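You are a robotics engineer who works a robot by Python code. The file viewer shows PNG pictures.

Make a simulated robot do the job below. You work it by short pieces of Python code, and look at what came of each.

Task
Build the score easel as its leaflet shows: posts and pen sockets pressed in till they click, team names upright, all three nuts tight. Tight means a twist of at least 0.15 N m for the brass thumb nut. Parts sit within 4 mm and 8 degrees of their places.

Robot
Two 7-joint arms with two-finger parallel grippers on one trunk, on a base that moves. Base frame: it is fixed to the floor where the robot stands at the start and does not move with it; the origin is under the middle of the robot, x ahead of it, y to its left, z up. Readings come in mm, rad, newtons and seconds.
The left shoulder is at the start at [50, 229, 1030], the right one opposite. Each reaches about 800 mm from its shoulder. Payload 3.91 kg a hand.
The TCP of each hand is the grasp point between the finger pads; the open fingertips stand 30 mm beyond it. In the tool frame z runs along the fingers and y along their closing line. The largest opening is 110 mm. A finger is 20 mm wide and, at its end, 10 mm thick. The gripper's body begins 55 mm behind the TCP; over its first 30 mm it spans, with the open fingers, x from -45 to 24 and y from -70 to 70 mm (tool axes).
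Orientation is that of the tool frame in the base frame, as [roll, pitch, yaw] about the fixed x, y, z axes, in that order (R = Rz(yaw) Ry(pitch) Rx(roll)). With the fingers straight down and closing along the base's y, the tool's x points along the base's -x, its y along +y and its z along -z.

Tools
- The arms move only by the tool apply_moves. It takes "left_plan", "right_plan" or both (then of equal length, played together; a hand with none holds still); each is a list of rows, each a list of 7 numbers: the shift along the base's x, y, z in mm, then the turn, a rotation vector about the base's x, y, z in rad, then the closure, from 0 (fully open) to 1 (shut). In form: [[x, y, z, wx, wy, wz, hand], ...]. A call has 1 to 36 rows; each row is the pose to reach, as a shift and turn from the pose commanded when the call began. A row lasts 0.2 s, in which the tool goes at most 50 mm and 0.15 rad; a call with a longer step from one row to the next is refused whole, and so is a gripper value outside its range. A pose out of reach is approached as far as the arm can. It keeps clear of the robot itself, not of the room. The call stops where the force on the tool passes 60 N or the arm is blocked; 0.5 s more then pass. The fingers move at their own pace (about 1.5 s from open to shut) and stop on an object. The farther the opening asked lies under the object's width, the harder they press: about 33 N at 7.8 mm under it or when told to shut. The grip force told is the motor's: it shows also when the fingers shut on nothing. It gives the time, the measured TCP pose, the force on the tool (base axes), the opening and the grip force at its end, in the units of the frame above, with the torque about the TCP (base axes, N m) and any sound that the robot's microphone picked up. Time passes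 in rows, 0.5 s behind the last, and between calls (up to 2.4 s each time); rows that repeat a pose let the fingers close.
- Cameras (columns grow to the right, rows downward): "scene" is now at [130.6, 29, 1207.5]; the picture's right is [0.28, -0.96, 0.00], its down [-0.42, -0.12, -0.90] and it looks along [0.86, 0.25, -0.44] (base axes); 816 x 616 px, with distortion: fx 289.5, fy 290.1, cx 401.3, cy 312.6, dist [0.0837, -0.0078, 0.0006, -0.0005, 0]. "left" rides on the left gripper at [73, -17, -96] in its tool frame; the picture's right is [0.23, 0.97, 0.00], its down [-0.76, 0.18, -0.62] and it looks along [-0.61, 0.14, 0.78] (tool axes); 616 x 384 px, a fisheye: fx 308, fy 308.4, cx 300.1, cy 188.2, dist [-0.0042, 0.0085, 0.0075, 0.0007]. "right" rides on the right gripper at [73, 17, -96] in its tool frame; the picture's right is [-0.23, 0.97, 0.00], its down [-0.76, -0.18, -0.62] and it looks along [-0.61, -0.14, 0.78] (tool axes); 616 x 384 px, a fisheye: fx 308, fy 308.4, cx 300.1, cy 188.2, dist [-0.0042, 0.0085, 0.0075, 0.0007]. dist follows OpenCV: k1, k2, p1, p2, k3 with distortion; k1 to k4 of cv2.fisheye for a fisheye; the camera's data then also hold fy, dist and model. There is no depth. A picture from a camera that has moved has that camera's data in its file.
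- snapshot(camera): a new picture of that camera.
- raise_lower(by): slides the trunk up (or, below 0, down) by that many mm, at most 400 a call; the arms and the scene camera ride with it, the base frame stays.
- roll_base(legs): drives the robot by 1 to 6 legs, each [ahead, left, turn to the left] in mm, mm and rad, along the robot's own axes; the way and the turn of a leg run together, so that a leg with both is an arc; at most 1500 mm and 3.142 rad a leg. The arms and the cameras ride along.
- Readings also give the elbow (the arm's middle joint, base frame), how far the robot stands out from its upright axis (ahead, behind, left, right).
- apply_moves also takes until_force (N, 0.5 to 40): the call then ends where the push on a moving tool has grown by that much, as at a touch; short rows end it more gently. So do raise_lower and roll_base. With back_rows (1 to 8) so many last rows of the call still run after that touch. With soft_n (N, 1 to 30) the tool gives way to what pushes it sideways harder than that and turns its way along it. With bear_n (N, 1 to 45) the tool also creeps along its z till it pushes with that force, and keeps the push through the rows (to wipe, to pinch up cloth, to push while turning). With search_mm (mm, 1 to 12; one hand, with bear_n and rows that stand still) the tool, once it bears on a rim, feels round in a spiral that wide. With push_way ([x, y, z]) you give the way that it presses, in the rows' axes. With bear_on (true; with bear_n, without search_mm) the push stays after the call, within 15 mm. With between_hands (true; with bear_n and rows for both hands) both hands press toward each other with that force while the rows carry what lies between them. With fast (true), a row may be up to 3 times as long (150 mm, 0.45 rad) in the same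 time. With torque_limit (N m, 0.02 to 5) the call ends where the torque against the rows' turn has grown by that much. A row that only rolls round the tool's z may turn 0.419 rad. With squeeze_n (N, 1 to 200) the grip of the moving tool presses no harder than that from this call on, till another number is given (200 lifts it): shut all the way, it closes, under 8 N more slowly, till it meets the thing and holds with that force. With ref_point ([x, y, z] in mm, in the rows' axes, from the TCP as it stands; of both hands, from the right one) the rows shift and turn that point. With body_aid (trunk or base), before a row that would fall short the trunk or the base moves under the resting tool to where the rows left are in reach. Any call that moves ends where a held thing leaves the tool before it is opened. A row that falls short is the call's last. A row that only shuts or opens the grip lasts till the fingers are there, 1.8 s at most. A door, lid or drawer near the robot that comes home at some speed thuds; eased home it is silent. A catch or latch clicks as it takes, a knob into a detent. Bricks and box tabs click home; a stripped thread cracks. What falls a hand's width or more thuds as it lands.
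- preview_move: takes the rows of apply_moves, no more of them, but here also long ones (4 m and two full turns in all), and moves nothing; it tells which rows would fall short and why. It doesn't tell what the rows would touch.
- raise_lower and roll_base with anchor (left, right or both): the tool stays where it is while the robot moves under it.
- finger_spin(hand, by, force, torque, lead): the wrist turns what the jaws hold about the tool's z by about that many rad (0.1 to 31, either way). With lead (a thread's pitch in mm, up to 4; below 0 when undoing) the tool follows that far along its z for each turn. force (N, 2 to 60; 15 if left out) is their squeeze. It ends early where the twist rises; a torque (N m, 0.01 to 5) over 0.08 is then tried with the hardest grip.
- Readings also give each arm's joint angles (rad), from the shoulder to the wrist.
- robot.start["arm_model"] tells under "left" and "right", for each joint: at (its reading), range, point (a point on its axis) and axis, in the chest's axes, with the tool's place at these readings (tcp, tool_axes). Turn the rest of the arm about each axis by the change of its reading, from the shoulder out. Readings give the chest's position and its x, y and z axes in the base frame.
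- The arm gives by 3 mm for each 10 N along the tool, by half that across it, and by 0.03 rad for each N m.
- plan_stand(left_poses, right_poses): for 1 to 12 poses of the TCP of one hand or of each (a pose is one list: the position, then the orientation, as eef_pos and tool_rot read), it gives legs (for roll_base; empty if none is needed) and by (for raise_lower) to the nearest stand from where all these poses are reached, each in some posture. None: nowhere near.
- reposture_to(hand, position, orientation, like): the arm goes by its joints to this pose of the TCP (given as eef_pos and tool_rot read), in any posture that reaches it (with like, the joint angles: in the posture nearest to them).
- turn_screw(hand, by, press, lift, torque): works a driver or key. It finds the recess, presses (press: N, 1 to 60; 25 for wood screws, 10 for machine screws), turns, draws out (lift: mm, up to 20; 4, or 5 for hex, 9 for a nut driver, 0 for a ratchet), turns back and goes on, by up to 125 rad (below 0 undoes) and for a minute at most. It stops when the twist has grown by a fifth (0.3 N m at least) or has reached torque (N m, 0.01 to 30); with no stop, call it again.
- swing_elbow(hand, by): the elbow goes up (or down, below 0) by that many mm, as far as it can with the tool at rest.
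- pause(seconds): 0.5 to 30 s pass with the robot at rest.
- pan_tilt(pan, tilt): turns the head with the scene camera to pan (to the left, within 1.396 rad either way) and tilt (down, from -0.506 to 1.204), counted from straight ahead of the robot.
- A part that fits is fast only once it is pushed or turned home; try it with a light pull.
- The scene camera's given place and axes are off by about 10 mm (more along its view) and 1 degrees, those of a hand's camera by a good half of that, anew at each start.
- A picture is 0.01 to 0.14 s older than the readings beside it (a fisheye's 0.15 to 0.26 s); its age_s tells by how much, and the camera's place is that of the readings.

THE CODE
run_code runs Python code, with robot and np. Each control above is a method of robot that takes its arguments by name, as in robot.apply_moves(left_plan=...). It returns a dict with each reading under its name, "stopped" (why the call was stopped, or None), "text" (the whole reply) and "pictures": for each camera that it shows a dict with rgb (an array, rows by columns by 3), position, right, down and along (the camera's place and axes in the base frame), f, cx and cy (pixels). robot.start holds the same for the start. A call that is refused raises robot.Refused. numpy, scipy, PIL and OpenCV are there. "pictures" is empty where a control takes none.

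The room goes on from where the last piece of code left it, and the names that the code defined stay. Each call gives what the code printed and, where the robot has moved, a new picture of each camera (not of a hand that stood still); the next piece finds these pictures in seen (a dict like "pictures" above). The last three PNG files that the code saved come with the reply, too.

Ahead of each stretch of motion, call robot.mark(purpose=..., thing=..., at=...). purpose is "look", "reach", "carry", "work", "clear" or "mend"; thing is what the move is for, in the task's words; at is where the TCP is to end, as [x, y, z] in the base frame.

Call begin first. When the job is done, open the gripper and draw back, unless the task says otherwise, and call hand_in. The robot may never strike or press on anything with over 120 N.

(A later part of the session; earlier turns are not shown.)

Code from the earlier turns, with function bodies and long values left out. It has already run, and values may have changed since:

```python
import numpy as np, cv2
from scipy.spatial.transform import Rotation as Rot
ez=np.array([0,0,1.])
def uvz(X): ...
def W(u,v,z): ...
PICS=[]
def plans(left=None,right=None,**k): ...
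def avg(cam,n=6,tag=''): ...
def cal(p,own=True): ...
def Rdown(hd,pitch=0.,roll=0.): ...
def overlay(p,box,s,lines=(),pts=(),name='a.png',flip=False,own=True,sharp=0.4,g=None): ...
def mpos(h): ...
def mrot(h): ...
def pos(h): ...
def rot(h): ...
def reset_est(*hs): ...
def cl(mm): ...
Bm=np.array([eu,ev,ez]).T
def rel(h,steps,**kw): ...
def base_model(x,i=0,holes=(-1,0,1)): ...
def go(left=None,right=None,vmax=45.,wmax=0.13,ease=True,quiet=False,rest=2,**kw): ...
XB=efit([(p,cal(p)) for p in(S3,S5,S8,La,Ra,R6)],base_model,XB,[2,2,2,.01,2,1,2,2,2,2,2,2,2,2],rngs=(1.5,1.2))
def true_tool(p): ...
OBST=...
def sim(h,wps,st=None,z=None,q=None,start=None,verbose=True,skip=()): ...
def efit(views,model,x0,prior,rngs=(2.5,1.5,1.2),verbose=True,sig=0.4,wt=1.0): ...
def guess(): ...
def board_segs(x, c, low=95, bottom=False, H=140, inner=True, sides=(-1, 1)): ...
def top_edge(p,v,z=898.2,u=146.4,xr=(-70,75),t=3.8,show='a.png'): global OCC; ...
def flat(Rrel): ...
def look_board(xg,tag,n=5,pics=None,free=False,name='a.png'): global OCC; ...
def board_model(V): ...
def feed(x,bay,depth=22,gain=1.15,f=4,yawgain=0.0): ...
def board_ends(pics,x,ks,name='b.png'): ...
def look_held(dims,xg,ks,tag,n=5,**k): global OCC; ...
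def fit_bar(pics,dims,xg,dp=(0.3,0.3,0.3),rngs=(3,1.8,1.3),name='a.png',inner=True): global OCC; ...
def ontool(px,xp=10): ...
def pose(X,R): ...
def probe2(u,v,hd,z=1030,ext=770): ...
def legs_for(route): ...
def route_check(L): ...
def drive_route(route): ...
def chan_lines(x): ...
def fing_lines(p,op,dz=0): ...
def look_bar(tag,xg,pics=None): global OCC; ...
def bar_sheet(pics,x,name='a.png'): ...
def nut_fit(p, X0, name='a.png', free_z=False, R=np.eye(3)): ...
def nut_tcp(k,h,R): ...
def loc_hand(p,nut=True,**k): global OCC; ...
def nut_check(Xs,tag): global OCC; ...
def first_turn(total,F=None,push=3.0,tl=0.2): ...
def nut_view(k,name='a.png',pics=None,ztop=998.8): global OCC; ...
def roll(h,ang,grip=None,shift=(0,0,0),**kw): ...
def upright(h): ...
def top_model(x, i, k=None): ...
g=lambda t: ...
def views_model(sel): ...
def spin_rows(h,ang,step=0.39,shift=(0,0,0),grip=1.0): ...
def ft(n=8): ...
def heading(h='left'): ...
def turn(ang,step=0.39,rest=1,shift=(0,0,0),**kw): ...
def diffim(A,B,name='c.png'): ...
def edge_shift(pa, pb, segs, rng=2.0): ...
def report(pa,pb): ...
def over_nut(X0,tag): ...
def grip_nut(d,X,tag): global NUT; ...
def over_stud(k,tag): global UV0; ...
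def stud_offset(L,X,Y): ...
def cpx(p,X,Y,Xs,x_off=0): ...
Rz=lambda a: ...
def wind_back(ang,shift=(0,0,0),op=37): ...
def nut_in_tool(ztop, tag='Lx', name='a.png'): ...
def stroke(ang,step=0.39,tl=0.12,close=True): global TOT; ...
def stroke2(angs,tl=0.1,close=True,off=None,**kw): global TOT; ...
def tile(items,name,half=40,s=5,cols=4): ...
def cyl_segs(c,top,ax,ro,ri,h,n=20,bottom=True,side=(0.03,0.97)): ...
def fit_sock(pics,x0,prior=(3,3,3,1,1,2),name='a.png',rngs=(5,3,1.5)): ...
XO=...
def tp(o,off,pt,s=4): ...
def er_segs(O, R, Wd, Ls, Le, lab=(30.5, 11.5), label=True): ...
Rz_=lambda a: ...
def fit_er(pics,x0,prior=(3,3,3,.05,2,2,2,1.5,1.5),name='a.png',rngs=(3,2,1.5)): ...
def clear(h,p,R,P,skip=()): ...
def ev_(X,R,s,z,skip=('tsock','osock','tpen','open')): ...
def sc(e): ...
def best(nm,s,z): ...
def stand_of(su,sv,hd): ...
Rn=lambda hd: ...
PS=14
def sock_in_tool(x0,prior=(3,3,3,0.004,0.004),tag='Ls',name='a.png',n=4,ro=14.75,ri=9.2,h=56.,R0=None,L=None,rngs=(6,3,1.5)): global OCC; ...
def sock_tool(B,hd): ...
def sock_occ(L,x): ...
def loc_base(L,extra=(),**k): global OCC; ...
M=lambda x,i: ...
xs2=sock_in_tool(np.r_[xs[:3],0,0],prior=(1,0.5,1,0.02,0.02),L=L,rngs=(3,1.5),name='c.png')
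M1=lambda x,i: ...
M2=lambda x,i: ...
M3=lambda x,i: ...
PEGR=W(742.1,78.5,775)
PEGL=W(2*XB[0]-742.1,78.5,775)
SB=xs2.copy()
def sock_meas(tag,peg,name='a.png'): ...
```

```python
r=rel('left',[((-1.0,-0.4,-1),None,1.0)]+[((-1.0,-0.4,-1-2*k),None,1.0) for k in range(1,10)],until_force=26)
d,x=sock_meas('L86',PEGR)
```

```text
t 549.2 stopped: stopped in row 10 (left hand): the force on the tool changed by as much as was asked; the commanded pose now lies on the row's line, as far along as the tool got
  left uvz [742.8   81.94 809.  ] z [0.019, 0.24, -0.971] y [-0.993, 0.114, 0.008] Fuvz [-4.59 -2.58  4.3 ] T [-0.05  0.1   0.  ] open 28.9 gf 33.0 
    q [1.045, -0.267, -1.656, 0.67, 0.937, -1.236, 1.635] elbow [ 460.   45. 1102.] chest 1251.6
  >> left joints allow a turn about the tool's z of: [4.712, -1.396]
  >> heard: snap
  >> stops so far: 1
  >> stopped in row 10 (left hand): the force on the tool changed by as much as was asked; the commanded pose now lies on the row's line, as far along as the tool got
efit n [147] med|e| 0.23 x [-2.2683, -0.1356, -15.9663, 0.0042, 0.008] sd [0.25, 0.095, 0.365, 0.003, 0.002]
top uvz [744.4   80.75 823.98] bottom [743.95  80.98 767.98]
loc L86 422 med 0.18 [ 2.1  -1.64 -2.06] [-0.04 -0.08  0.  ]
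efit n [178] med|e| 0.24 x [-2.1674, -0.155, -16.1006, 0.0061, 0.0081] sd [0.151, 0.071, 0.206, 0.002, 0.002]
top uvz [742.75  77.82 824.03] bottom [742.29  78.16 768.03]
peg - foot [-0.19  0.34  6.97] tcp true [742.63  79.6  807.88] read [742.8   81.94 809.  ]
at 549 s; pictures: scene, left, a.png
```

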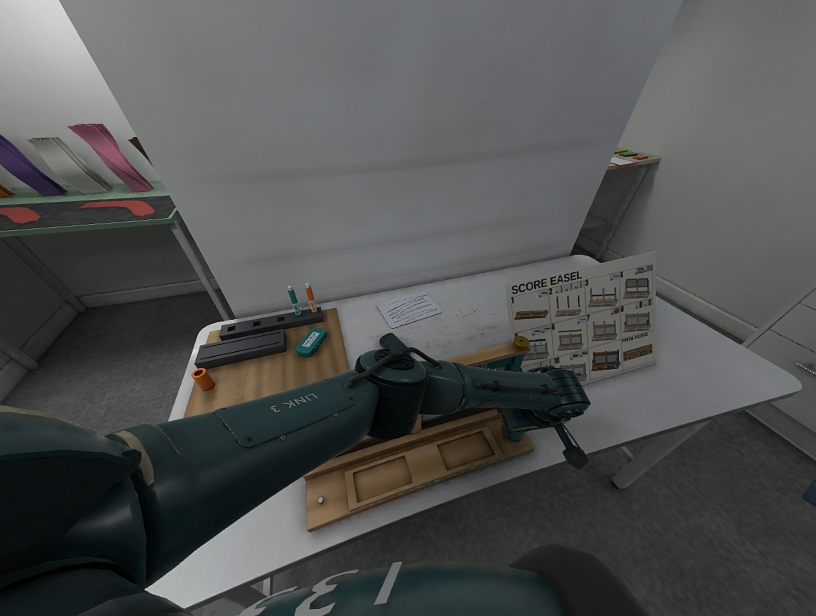

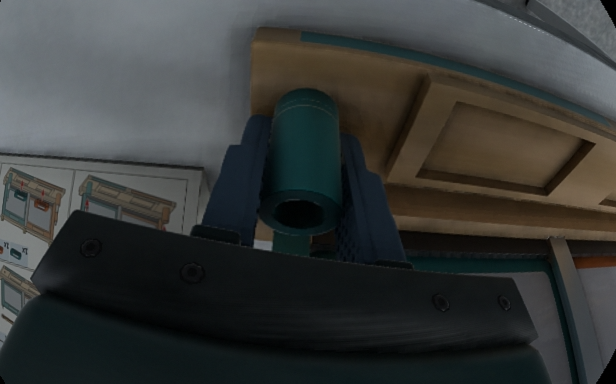

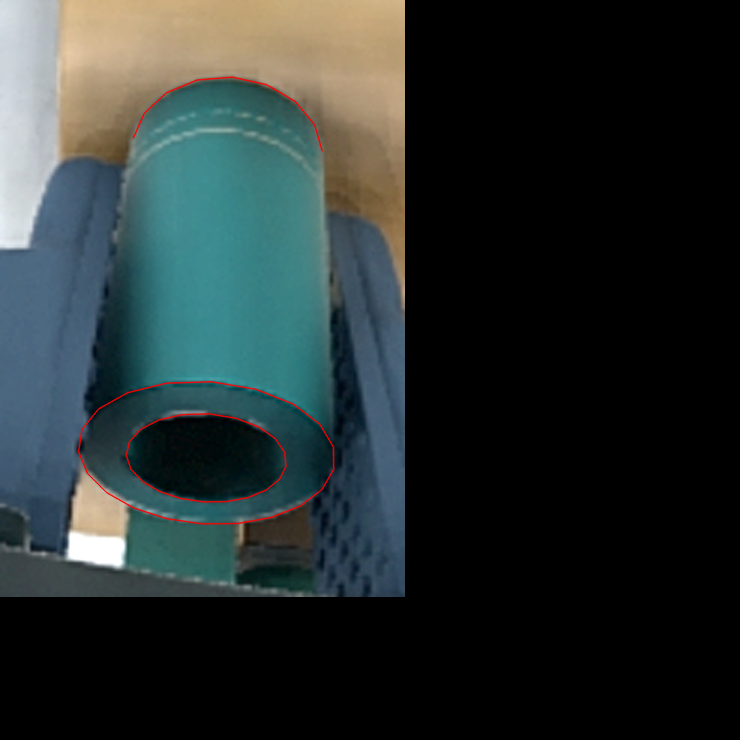

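```python
r=rel('left',[((-0.8,-0.4,k),None,1.0) for k in (1.5,3,4,4,4)])
```

```text
t 550.3 stopped: None
  left uvz [742.46  82.06 809.1 ] z [0.026, 0.239, -0.971] y [-0.993, 0.115, 0.002] Fuvz [ 4.68 -1.64 -7.4 ] T [-0.   -0.15  0.01] open 28.9 gf 32.8 
    q [1.047, -0.251, -1.656, 0.7, 0.932, -1.237, 1.651] elbow [ 458.   46. 1104.] chest 1252.1
  >> left joints allow a turn about the tool's z of: [4.712, -1.396]
  >> stops so far: 1
at 550 s; pictures: scene
```

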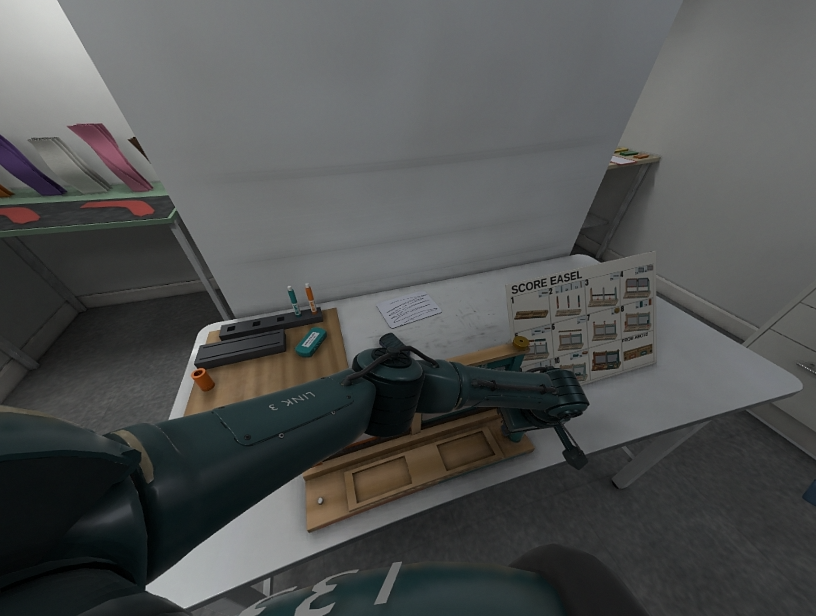

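```python
robot.mark(purpose='clear',thing='teal pen socket',at=[float(v) for v in W(738,62,880)])
r=rel('left',[((0.4,0,-2.5),None,1.0),((0.4,0,-2.5),None,cl(52))]); reset_est('left')
OBST['tsock']=(W(742.1,78.5,775),W(742.1,78.5,815),15)
HO=100; RO=Rdown(HO,PS); GO=W(XO[0],XO[1],799); p0=pos('left'); R0=rot('left')
wl=[(p0+Bm@[-2,-12,70],None,cl(52)),(W(705,42,995),None),(W(620,85,1060),Rdown(78,PS)),(W(470,210,1060),Rdown(78,PS)),(W(200,370,960),Rdown(90,PS)),(GO-RO[:,2]*85,RO),(GO-RO[:,2]*35,RO),(GO,RO)]
q=sim('left',wl,skip=('tsock','osock'))
pl=plans(wl); print(len(pl['left_plan'])); print(robot.preview_move(**pl)['text'])
RL=Rdown(100,PS); GL=W(326,78,845)
wc=[(GO+[0,0,45],RO),(W(170,250,850),None),(W(225,110,845),None),(W(265,66,845),None),(GL,RL),(GL-[0,0,40],RL)]
sim('left',wc,q=q,start=(GO,RO),skip=('osock',))
```

```text
t 551.2 stopped: None
  left uvz [742.41  82.25 809.3 ] z [0.026, 0.239, -0.971] y [-0.993, 0.115, 0.002] Fuvz [0.13 0.66 0.1 ] T [-0.01  0.04  0.03] open 51.8 gf 0.1 
    q [1.045, -0.255, -1.653, 0.691, 0.932, -1.236, 1.646] elbow [ 459.   48. 1104.] chest 1251.4
  >> left joints allow a turn about the tool's z of: [4.712, -1.396]
  >> stops so far: 1
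  at [740.  70. 879.] q [ 1.16 -0.15 -1.61  1.    0.96 -1.42  1.76] elbow [ 448.   83. 1128.] err 0.000
  at [705.  42. 995.] q [ 1.31 -0.02 -1.5   1.43  1.07 -1.71  1.94] elbow [ 428.  125. 1172.] err 0.000
  at [ 620.   85. 1060.] q [ 1.39  0.29 -1.39  1.82  1.19 -1.81  1.88] elbow [ 349.  182. 1199.] err 0.000
  at [ 470.  210. 1060.] q [ 1.34  0.9  -1.33  2.05  1.23 -1.68  1.52] elbow [ 164.  201. 1209.] err 0.000
  at [200. 370. 960.] q [ 1.1   1.5  -1.41  1.68  1.3  -1.11  0.9 ] elbow [   4.  115. 1235.] err 0.000
  at [ 73. 415. 881.] q [ 0.95  1.45 -1.51  1.2   1.55 -0.82  0.62] elbow [  11.  120. 1219.] err 0.000
  at [ 70. 427. 833.] q [ 0.88  1.31 -1.53  0.99  1.65 -0.73  0.52] elbow [  38.  138. 1188.] err 0.000
  at [ 69. 435. 799.] q [ 0.82  1.18 -1.52  0.79  1.75 -0.69  0.39] elbow [  63.  147. 1160.] err 0.000
  margin (np.float64(0.19), 2) maxerr 0.000 {'fore': (57, 'bar', [742.0, 78.0, 833.0]), 'wrist': (35, 'postR', [742.0, 78.0, 833.0]), 'body': (22, 'postR', [742.0, 78.0, 833.0])}
26
every row is in reach
  at [ 69. 435. 844.] q [ 0.91  1.31 -1.53  0.96  1.66 -0.76  0.49] elbow [  40.  140. 1190.] err 0.000
  at [170. 250. 850.] q [ 0.86  1.58 -1.65  1.94  0.89 -0.81  1.53] elbow [ -13.   95. 1239.] err 0.000
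  at [225. 110. 845.] q [ 0.73  1.48 -1.77  2.34  0.42 -1.07  2.11] elbow [  -1.  106. 1213.] err 0.000
  at [265.  66. 845.] q [ 0.7   1.3  -1.78  2.41  0.35 -1.28  2.26] elbow [  29.  125. 1171.] err 0.000
  at [326.  78. 845.] q [ 0.78  1.1  -1.71  2.32  0.49 -1.41  2.26] elbow [  78.  147. 1137.] err 0.000
  at [326.  78. 805.] q [ 0.72  1.05 -1.74  2.2   0.43 -1.33  2.27] elbow [  87.  144. 1120.] err 0.000
  margin (np.float64(0.11), 4) maxerr 0.000 {'fore': (38, 'bar', [326.0, 78.0, 805.0]), 'wrist': (34, 'postL', [326.0, 78.0, 845.0]), 'body': (19, 'postL', [238.0, 95.0, 845.0])}
at 551 s; pictures: scene, left
```

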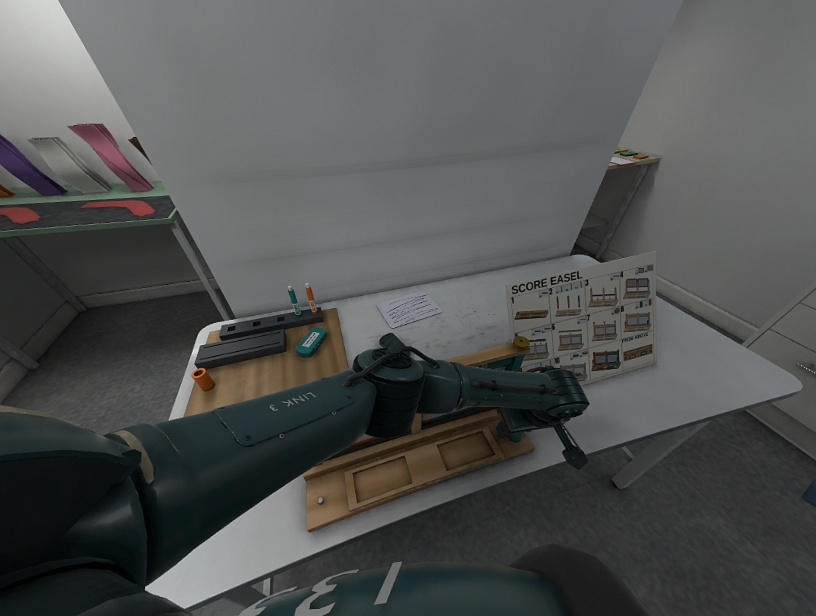

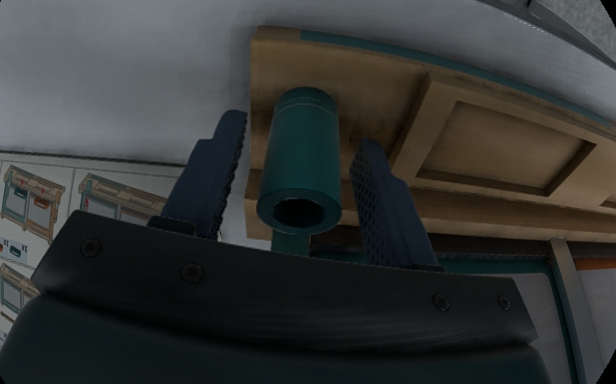

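```python
GO=W(XO[0],XO[1],802)
wl=wl[:-3]+[(GO-RO[:,2]*85,RO),(GO-RO[:,2]*35,RO),(GO,RO)]
robot.mark(purpose='reach',thing='orange pen socket',at=[float(v) for v in GO])
r=go(left=wl,rest=3)
x0=rot('left').T@(W(XO[0],XO[1],812)-pos('left'))
xs=sock_in_tool(np.r_[x0,0,0],tag='L87')
```

```text
t 557.1 stopped: None
  left uvz [ 67.94 435.73 802.5 ] z [-0.046, 0.239, -0.97] y [-0.985, -0.172, 0.004] Fuvz [ 0.43 -0.82  0.4 ] T [-0.03  0.   -0.05] open 51.8 gf 0.1 
    q [0.862, 1.192, -1.587, 0.801, 1.78, -0.686, 0.389] elbow [  64.  147. 1164.] chest 1251.3
  >> left joints allow a turn about the tool's z of: [3.316, -2.618]
  >> stops so far: 1
efit n [186] med|e| 0.26 x [-2.007, -1.4074, -10.1661, -0.0023, 0.0023] sd [0.144, 0.054, 0.207, 0.002, 0.002]
top uvz [ 68.92 437.26 811.97] bottom [ 68.8  437.13 755.97]
at 557 s; pictures: scene, left, a.png
```

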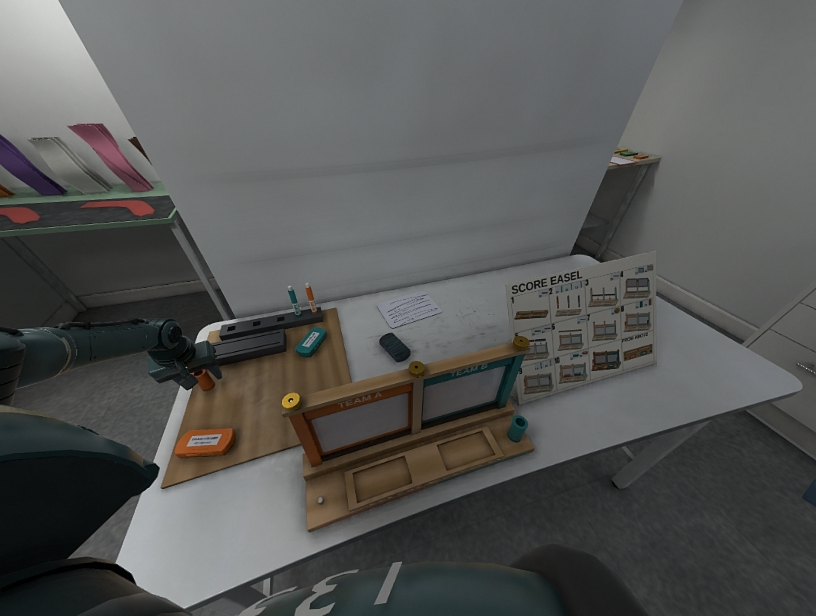

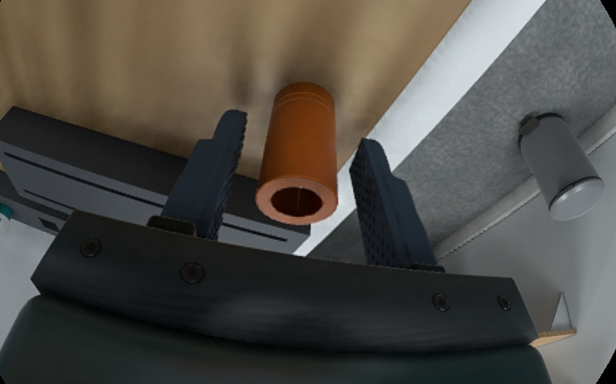

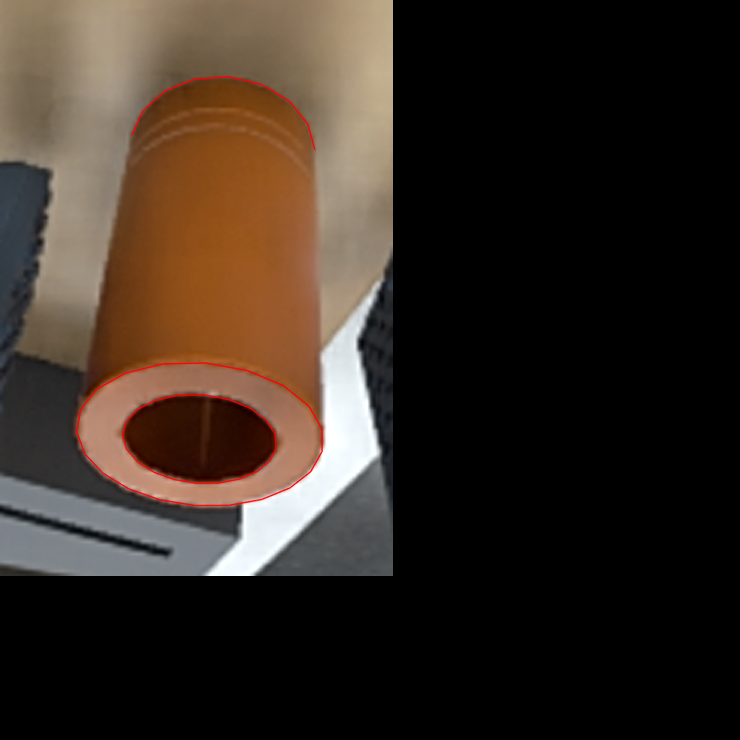

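```python
dd=Bm.T@(mrot('left')@[0,-1.1,0])+[0,0,-2]
r=rel('left',[(dd,None,cl(42)),(dd,None,1.0)])
xs=sock_in_tool(np.r_[xs[0],0,xs[2]-2,0,0],prior=(1.5,0.7,1.5,0.01,0.01),tag='L88',rngs=(4,2,1.5))
p0=pos('left'); R0=rot('left'); HT=HO
HOLD={'o':xs[:3]+R0.T@(-56*ez),'R':R0.T@Bm}
GP,RP=sock_tool(PEGL+[0,0,33],92)
wc=[(p0+[0,0,48],None),(W(165,255,850),None),(W(222,112,848),None),(W(266,66,846),RP),(GP,RP)]
sim('left',wc,skip=('osock',))
pl=plans(wc); print(len(pl['left_plan'])); pv=robot.preview_move(**pl)['text']; print(pv)
```

```text
t 558.2 stopped: None
  left uvz [ 68.65 436.96 799.6 ] z [-0.046, 0.238, -0.97] y [-0.984, -0.178, 0.003] Fuvz [-0.05  0.19 -0.3 ] T [-0.01 -0.03 -0.01] open 29.0 gf 33.2 
    q [0.86, 1.185, -1.587, 0.796, 1.775, -0.684, 0.401] elbow [  65.  152. 1163.] chest 1251.3
  >> left joints allow a turn about the tool's z of: [3.316, -2.618]
  >> stops so far: 1
efit n [172] med|e| 0.23 x [-2.8582, 0.1409, -12.0592, -0.0024, 0.0035] sd [0.196, 0.074, 0.288, 0.003, 0.002]
top uvz [ 69.09 437.13 812.15] bottom [ 68.89 437.   756.15]
  at [ 69. 436. 848.] q [ 0.97  1.31 -1.6   0.97  1.67 -0.76  0.49] elbow [  40.  141. 1195.] err 0.000
  at [165. 255. 850.] q [ 0.93  1.58 -1.71  1.92  0.91 -0.8   1.51] elbow [ -14.   94. 1239.] err 0.000
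  at [222. 112. 848.] q [ 0.81  1.5  -1.83  2.34  0.43 -1.07  2.1 ] elbow [  -3.  105. 1218.] err 0.000
  at [266.  66. 846.] q [ 0.77  1.32 -1.86  2.41  0.32 -1.24  2.15] elbow [  29.  127. 1178.] err 0.000
  at [326.  79. 852.] q [ 0.85  1.13 -1.78  2.35  0.48 -1.37  2.15] elbow [  75.  150. 1149.] err 0.000
  margin (np.float64(0.1), 4) maxerr 0.000 {'fore': (54, 'bar', [206.0, 153.0, 849.0]), 'wrist': (34, 'postL', [326.0, 79.0, 852.0]), 'body': (21, 'postL', [326.0, 79.0, 852.0])}
14
every row is in reach
at 558 s; pictures: scene, left, a.png
```

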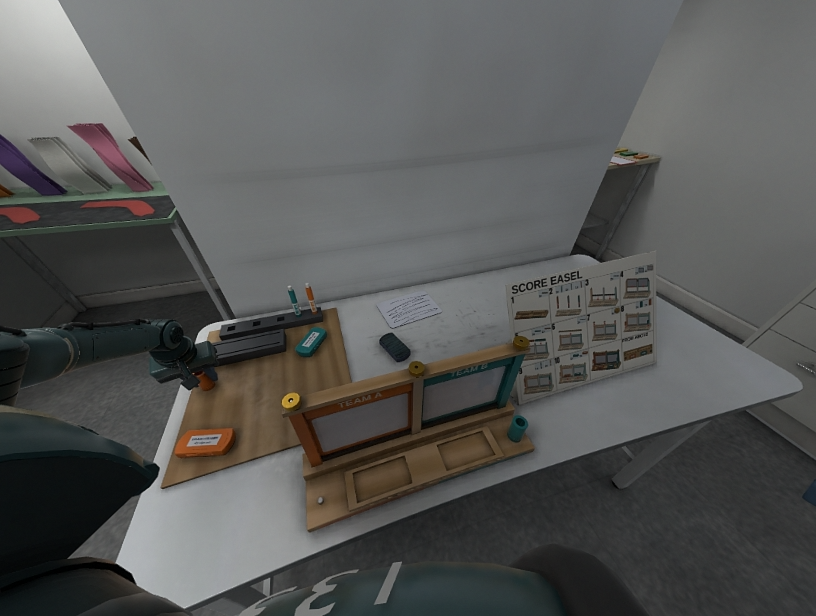

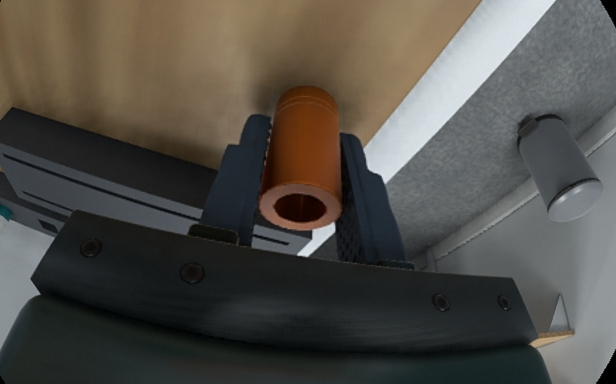

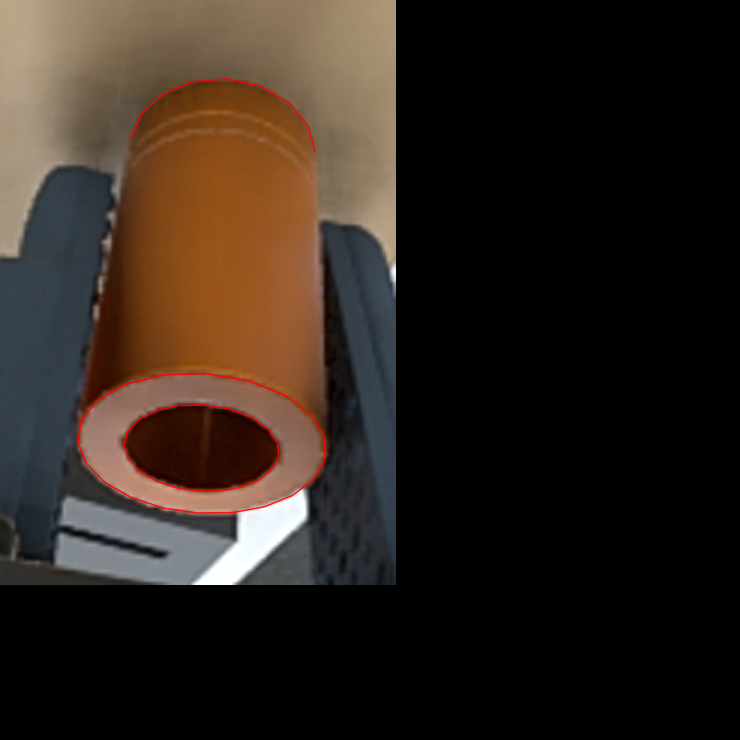

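```python
robot.mark(purpose='carry',thing='orange pen socket',at=[float(v) for v in GP])
r=go(left=wc,vmax=38,rest=3)
SB=xs.copy()
d,x=sock_meas('L89',PEGL,name='c.png'); L=PICS[-1]; c=cal(L)
M=lambda x,i:cyl_segs(c,W(x[0],x[1],x[2]),ez,x[3],0,x[4],n=12,side=None)
xp=efit([(L,c)],M,[325.6,78.5,775,5,7.7],[2,2,0.05,0.3,0.5],rngs=(3,1.5))
overlay(L,(0,0,376,240),4,[list(s) for s in base_model(XB,holes=())]+[(list(s),1) for s in M(xp,0)],name='b.png')
```

```text
t 562.1 stopped: None
  left uvz [327.58  76.8  852.3 ] z [-0.013, 0.248, -0.969] y [-0.999, -0.035, 0.004] Fuvz [-0.07 -0.12  0.1 ] T [-0.02  0.   -0.01] open 28.7 gf 33.2 
    q [0.822, 1.115, -1.759, 2.353, 0.473, -1.386, 2.147] elbow [  78.  153. 1144.] chest 1253.1
  >> left joints allow a turn about the tool's z of: [5.585, -1.047]
  >> stops so far: 1
efit n [175] med|e| 0.28 x [-3.5052, -0.0573, -11.2814, -0.0078, 0.0044] sd [0.184, 0.076, 0.278, 0.003, 0.002]
top uvz [327.19  78.58 863.32] bottom [326.95  78.15 807.33]
loc L89 347 med 0.10 [ 0.44 -1.12 -2.87] [ 0.01 -0.03  0.03]
efit n [195] med|e| 0.24 x [-3.4973, -0.0708, -11.3179, -0.0078, 0.0048] sd [0.138, 0.063, 0.195, 0.002, 0.002]
top uvz [327.54  75.59 864.19] bottom [327.28  75.15 808.19]
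peg - foot [ -1.69   3.35 -33.19] tcp true [327.43  74.96 852.36] read [327.58  76.8  852.3 ]
efit n [39] med|e| 0.18 x [325.8892, 77.0407, 774.9996, 4.9916, 8.0249] sd [0.133, 0.143, 0.05, 0.103, 0.336]
at 562 s; pictures: scene, left, c.png, b.png
```

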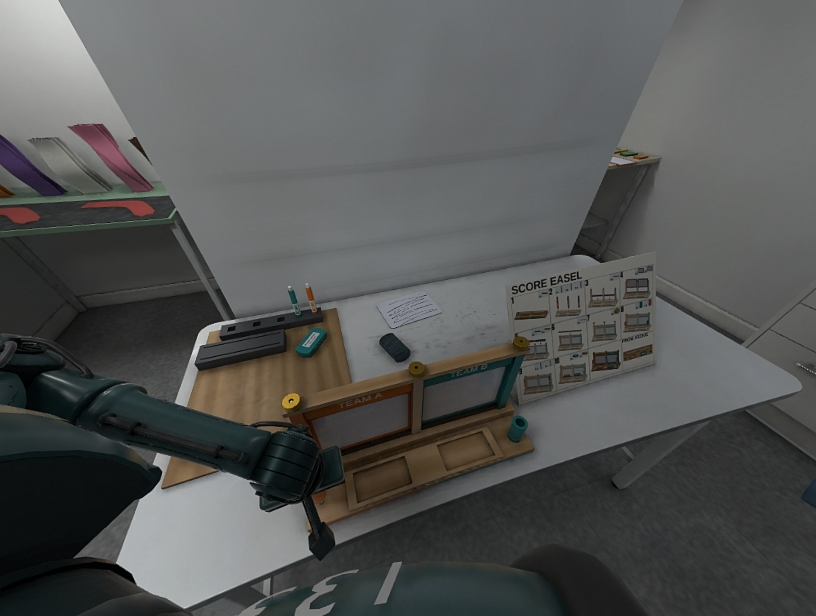

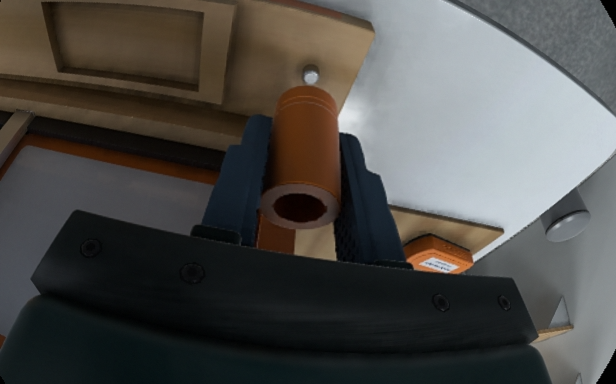

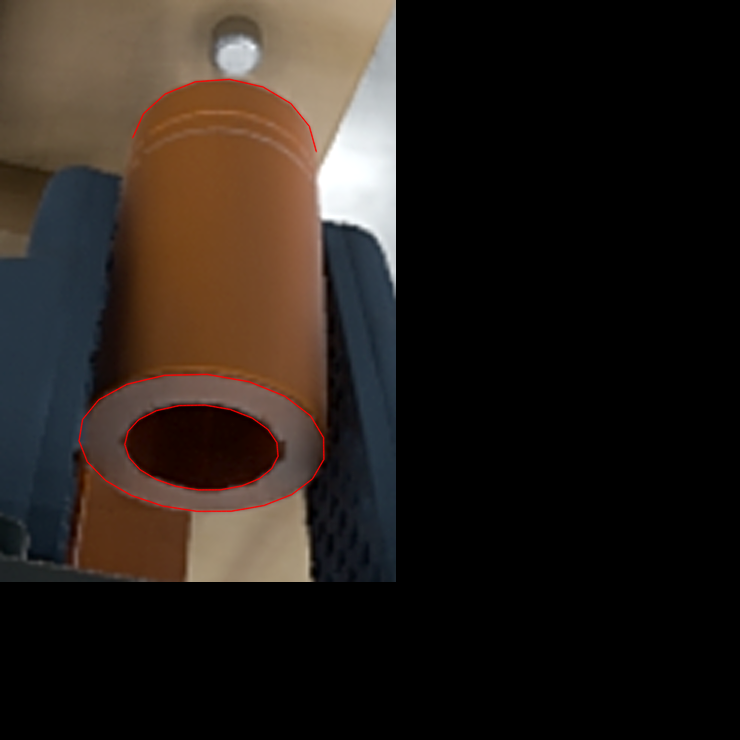

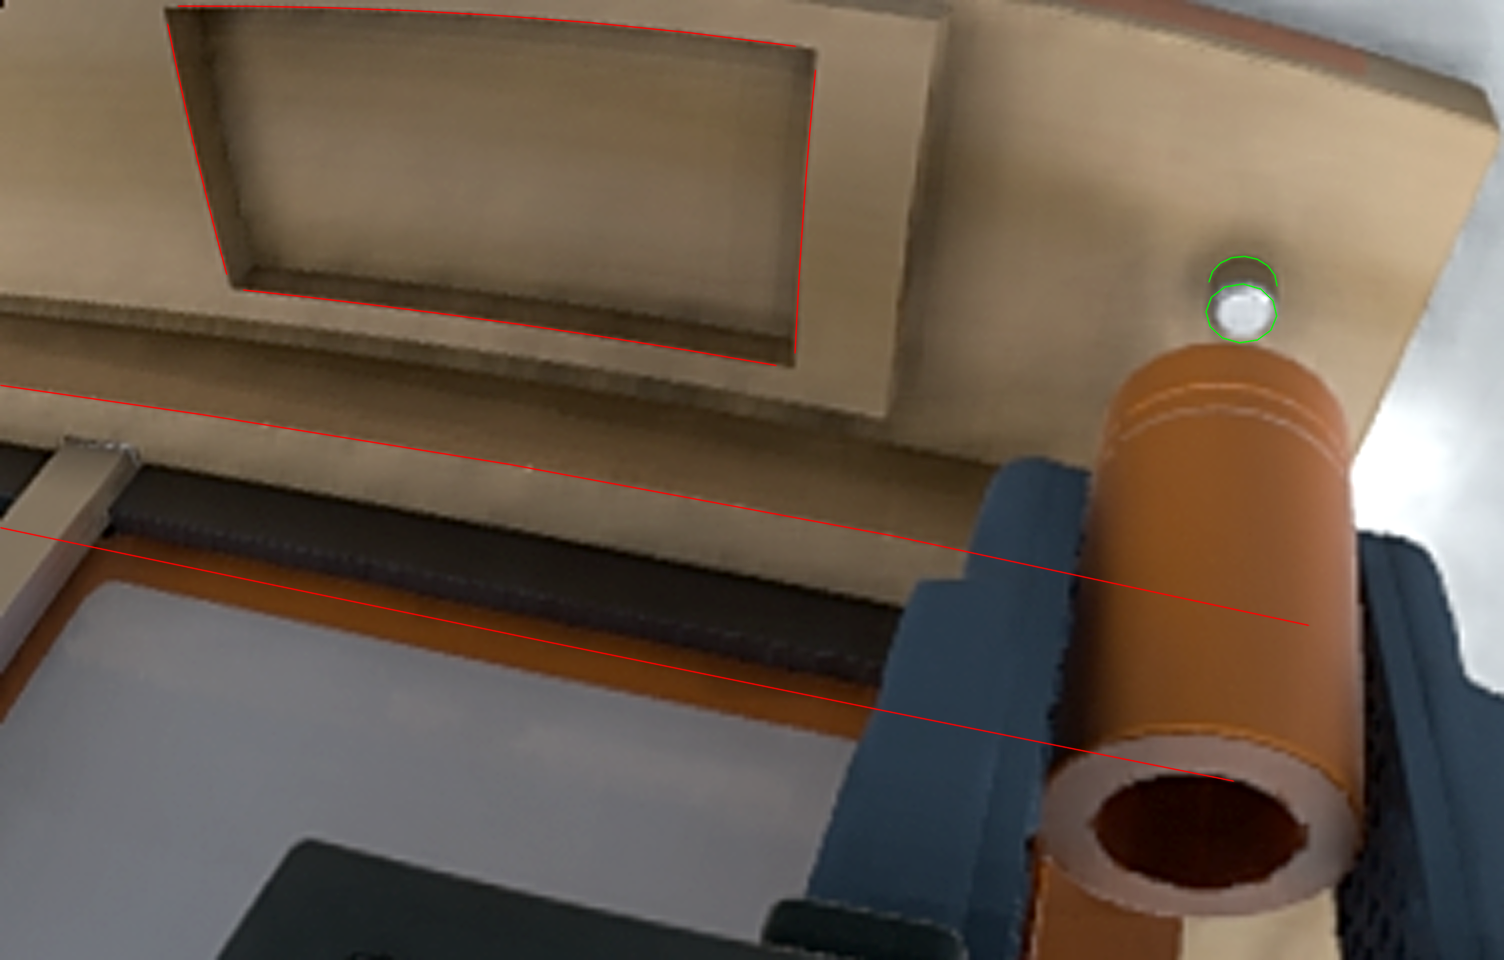

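```python
PEGL=W(325.9,77.1,775)
r=rel('left',[((-0.7,0.9,-10),None,1.0),((-1.4,1.7,-21),None,1.0),((-1.4,1.7,-27),None,1.0)]+[((-1.4,1.7,-29),None,1.0)]*3)
d,x=sock_meas('L90',PEGL)
```

```text
t 563.6 stopped: None
  left uvz [324.    80.91 822.5 ] z [-0.012, 0.246, -0.969] y [-0.999, -0.037, 0.003] Fuvz [ 0.48  0.13 -0.7 ] T [-0.02 -0.01  0.  ] open 28.7 gf 33.2 
    q [0.771, 1.087, -1.773, 2.258, 0.422, -1.318, 2.15] elbow [  80.  149. 1136.] chest 1253.1
  >> left joints allow a turn about the tool's z of: [5.585, -2.269]
  >> stops so far: 1
efit n [187] med|e| 0.33 x [-3.3485, -0.1071, -11.5205, -0.0042, 0.0006] sd [0.158, 0.065, 0.228, 0.002, 0.002]
top uvz [326.91  81.27 833.42] bottom [326.87  81.03 777.42]
loc L90 410 med 0.13 [ 2.8  -0.94 -2.76] [ 0.02 -0.05  0.06]
efit n [220] med|e| 0.30 x [-3.4203, -0.101, -11.4197, -0.0052, 0.0005] sd [0.122, 0.057, 0.159, 0.002, 0.002]
top uvz [324.97  77.97 834.11] bottom [324.94  77.68 778.11]
peg - foot [ 0.96 -0.58 -3.11] tcp true [324.81  77.45 822.2 ] read [324.    80.91 822.5 ]
at 564 s; pictures: scene, left, a.png
```

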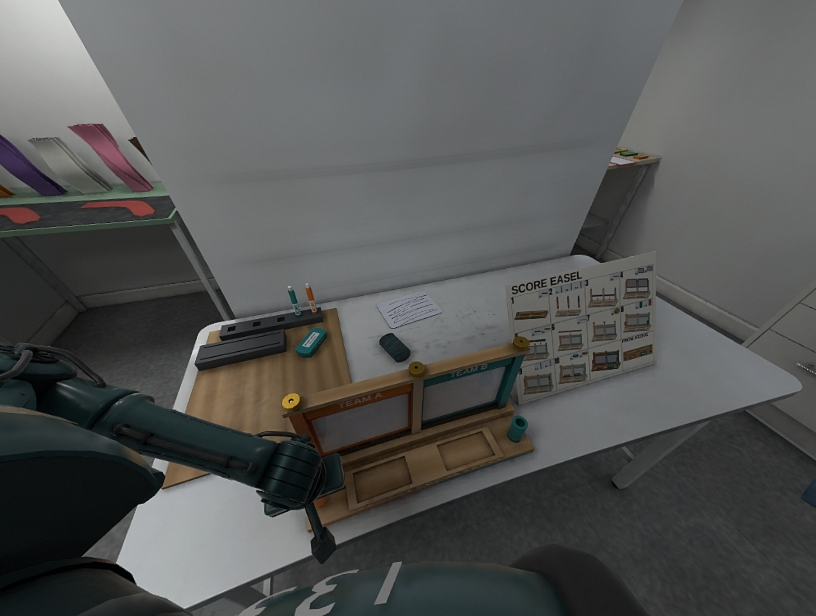

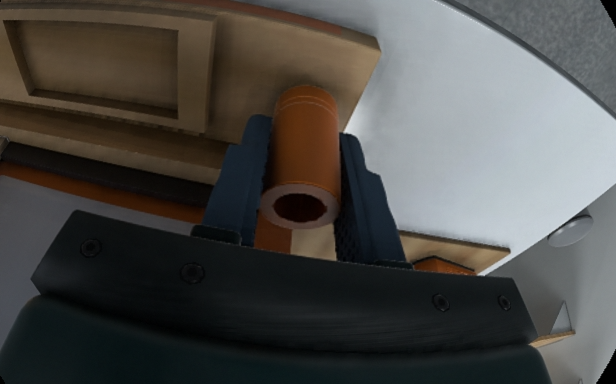

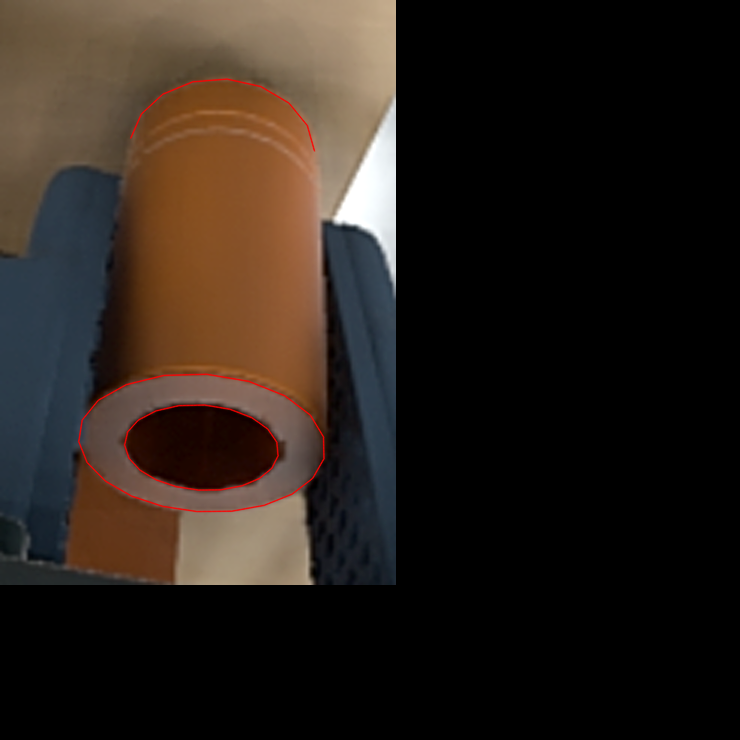

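```python
robot.mark(purpose='work',thing='orange pen socket',at=[float(v) for v in pos('left')+Bm@[0.8,-0.5,-11]])
r=rel('left',[((0.7,-0.4,-0.5),None,1.0)]+[((0.7,-0.4,-0.5-1.5*k),None,1.0) for k in range(1,10)],until_force=10)
d,x=sock_meas('L91',PEGL)
```

```text
t 565.3 stopped: stopped in row 6 (left hand): the force on the tool changed by as much as was asked; the commanded pose now lies on the row's line, as far along as the tool got
  left uvz [326.6   80.47 820.5 ] z [-0.012, 0.246, -0.969] y [-0.999, -0.037, 0.003] Fuvz [-0.07 -0.12  0.3 ] T [-0.03 -0.01  0.  ] open 28.7 gf 32.9 
    q [0.768, 1.08, -1.768, 2.251, 0.422, -1.316, 2.149] elbow [  83.  146. 1136.] chest 1253.0
  >> left joints allow a turn about the tool's z of: [5.585, -2.269]
  >> stops so far: 1
  >> stopped in row 6 (left hand): the force on the tool changed by as much as was asked; the commanded pose now lies on the row's line, as far along as the tool got
efit n [185] med|e| 0.37 x [-3.3487, -0.0937, -11.5187, -0.0062, 0.0035] sd [0.162, 0.067, 0.236, 0.002, 0.002]
top uvz [327.19  81.07 831.64] bottom [326.99  80.72 775.64]
loc L91 412 med 0.11 [ 1.57 -0.69 -1.79] [-0.   -0.03  0.05]
efit n [212] med|e| 0.32 x [-3.4368, -0.0816, -11.3948, -0.007, 0.0037] sd [0.124, 0.057, 0.163, 0.002, 0.002]
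top uvz [326.16  79.02 832.01] bottom [325.95  78.63 776.01]
peg - foot [-0.05 -1.53 -1.01] tcp true [326.04  78.48 820.12] read [326.6   80.47 820.5 ]
at 565 s; pictures: scene, a.png
```

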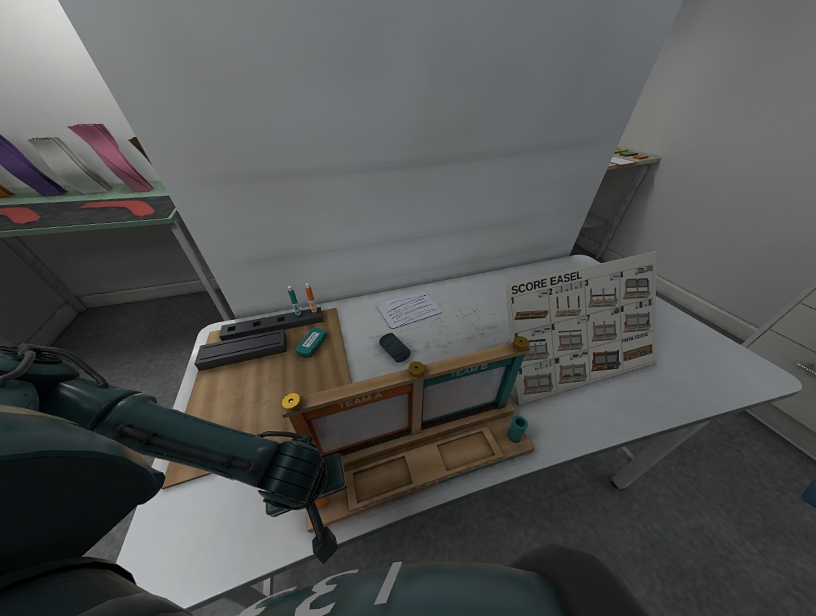

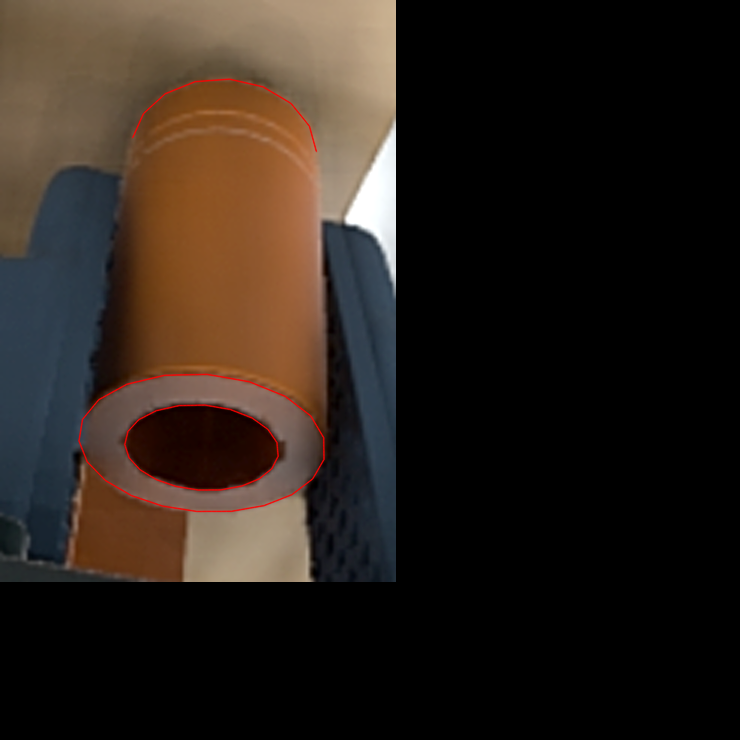

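```python
r=rel('left',[((0,-1.4,0.3),None,1.0),((0,-1.4,0.3),None,1.0)]+[((0,-1.4,0.3-1.5*k),None,1.0) for k in range(1,9)],until_force=10)
d,x=sock_meas('L92',PEGL)
```

```text
t 567.5 stopped: stopped in row 8 (left hand): the force on the tool changed by as much as was asked; the commanded pose now lies on the row's line, as far along as the tool got
  left uvz [326.76  77.93 816.2 ] z [-0.011, 0.248, -0.969] y [-0.999, -0.031, 0.003] Fuvz [-0.16 -0.56 -0.1 ] T [ 0.06 -0.   -0.03] open 28.7 gf 33.0 
    q [0.754, 1.072, -1.768, 2.243, 0.41, -1.316, 2.154] elbow [  84.  149. 1131.] chest 1253.0
  >> left joints allow a turn about the tool's z of: [5.585, -2.269]
  >> stops so far: 1
  >> stopped in row 8 (left hand): the force on the tool changed by as much as was asked; the commanded pose now lies on the row's line, as far along as the tool got
efit n [161] med|e| 0.30 x [-3.6398, -0.0553, -11.159, -0.0087, 0.0084] sd [0.242, 0.094, 0.377, 0.003, 0.002]
top uvz [328.55  78.8  828.69] bottom [328.08  78.32 772.69]
loc L92 405 med 0.11 [ 2.87 -1.08 -1.01] [ 0.03 -0.03 -0.  ]
efit n [184] med|e| 0.28 x [-3.6429, -0.0757, -11.1967, -0.0092, 0.0088] sd [0.164, 0.069, 0.239, 0.002, 0.002]
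top uvz [326.25  76.64 828.29] bottom [325.75  76.13 772.29]
peg - foot [0.15 0.97 2.71] tcp true [326.13  75.86 816.54] read [326.76  77.93 816.2 ]
at 567 s; pictures: scene, left, a.png
```

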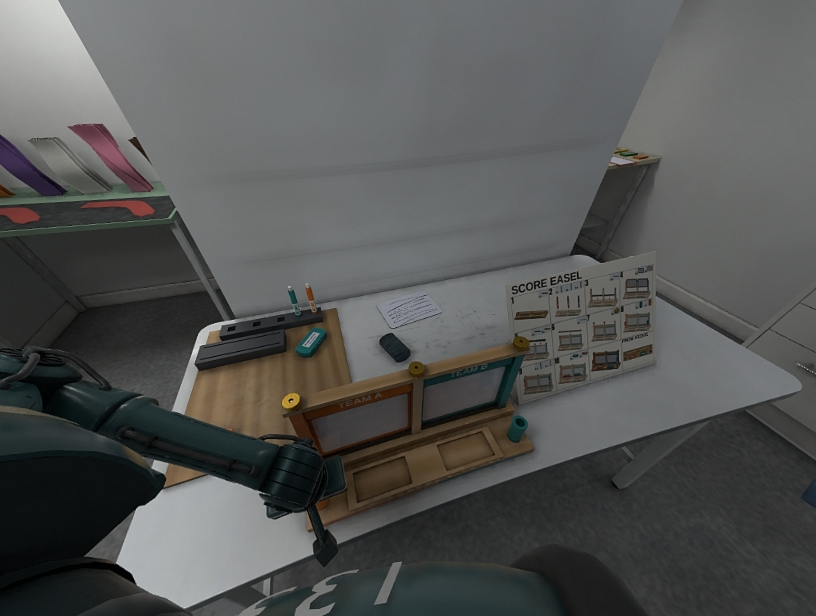

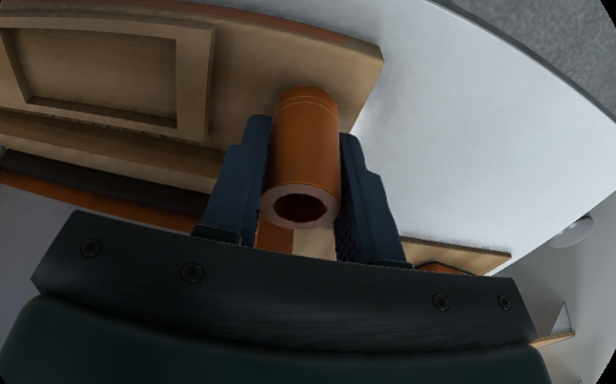

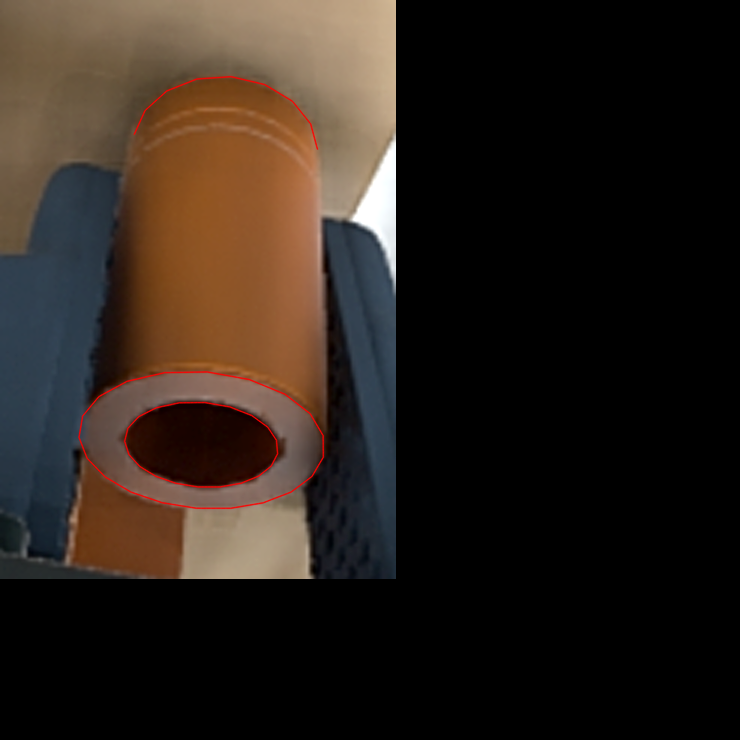

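```python
r=rel('left',[((0,0.2,-2*k),None,1.0) for k in range(1,11)],until_force=26)
if 'heard' in r['text'] and 'snap' in r['text']:
    fz=r['left_ft_force'][2]; up=(max(fz,0)+5)/2.9; print(up)
    r=rel('left',[((0,0,k*up),None,1.0) for k in (0.4,0.8,1,1,1)])
d,x=sock_meas('L93',PEGL)
```

```text
t 569.8 stopped: stopped in row 9 (left hand): the force on the tool changed by as much as was asked; the commanded pose now lies on the row's line, as far along as the tool got
  left uvz [326.71  78.12 812.6 ] z [-0.009, 0.243, -0.97] y [-0.999, -0.036, 0.001] Fuvz [ 0.94 -2.75 -0.4 ] T [-0.03 -0.05  0.01] open 28.7 gf 33.0 
    q [0.742, 1.072, -1.761, 2.231, 0.405, -1.302, 2.15] elbow [  83.  144. 1129.] chest 1252.8
  >> left joints allow a turn about the tool's z of: [5.585, -2.269]
  >> heard: snap
  >> stops so far: 1
  >> stopped in row 9 (left hand): the force on the tool changed by as much as was asked; the commanded pose now lies on the row's line, as far along as the tool got
1.7241379310344829
t 570.8 stopped: None
  left uvz [326.64  78.   812.6 ] z [-0.008, 0.243, -0.97] y [-0.999, -0.035, -0.001] Fuvz [ 2.53 -1.7  -0.6 ] T [-0.06 -0.09  0.  ] open 28.7 gf 33.7 
    q [0.74, 1.07, -1.761, 2.231, 0.403, -1.302, 2.152] elbow [  83.  144. 1129.] chest 1253.1
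  >> left joints allow a turn about the tool's z of: [5.585, -2.269]
  >> stops so far: 1
efit n [215] med|e| 0.26 x [-3.3779, -0.1617, -11.5371, -0.0128, 0.0018] sd [0.123, 0.057, 0.162, 0.002, 0.002]
top uvz [327.52  78.19 824.31] bottom [327.42  77.47 768.31]
loc L93 391 med 0.11 [ 1.93 -0.81 -1.04] [ 0.01 -0.03  0.07]
efit n [229] med|e| 0.26 x [-3.4089, -0.1845, -11.5149, -0.0134, 0.0027] sd [0.117, 0.058, 0.151, 0.002, 0.002]
top uvz [326.08  76.46 824.17] bottom [325.93  75.71 768.18]
peg - foot [-0.03  1.39  6.82] tcp true [325.9   75.95 812.18] read [326.64  78.   812.6 ]
at 571 s; pictures: scene, left, a.png
```

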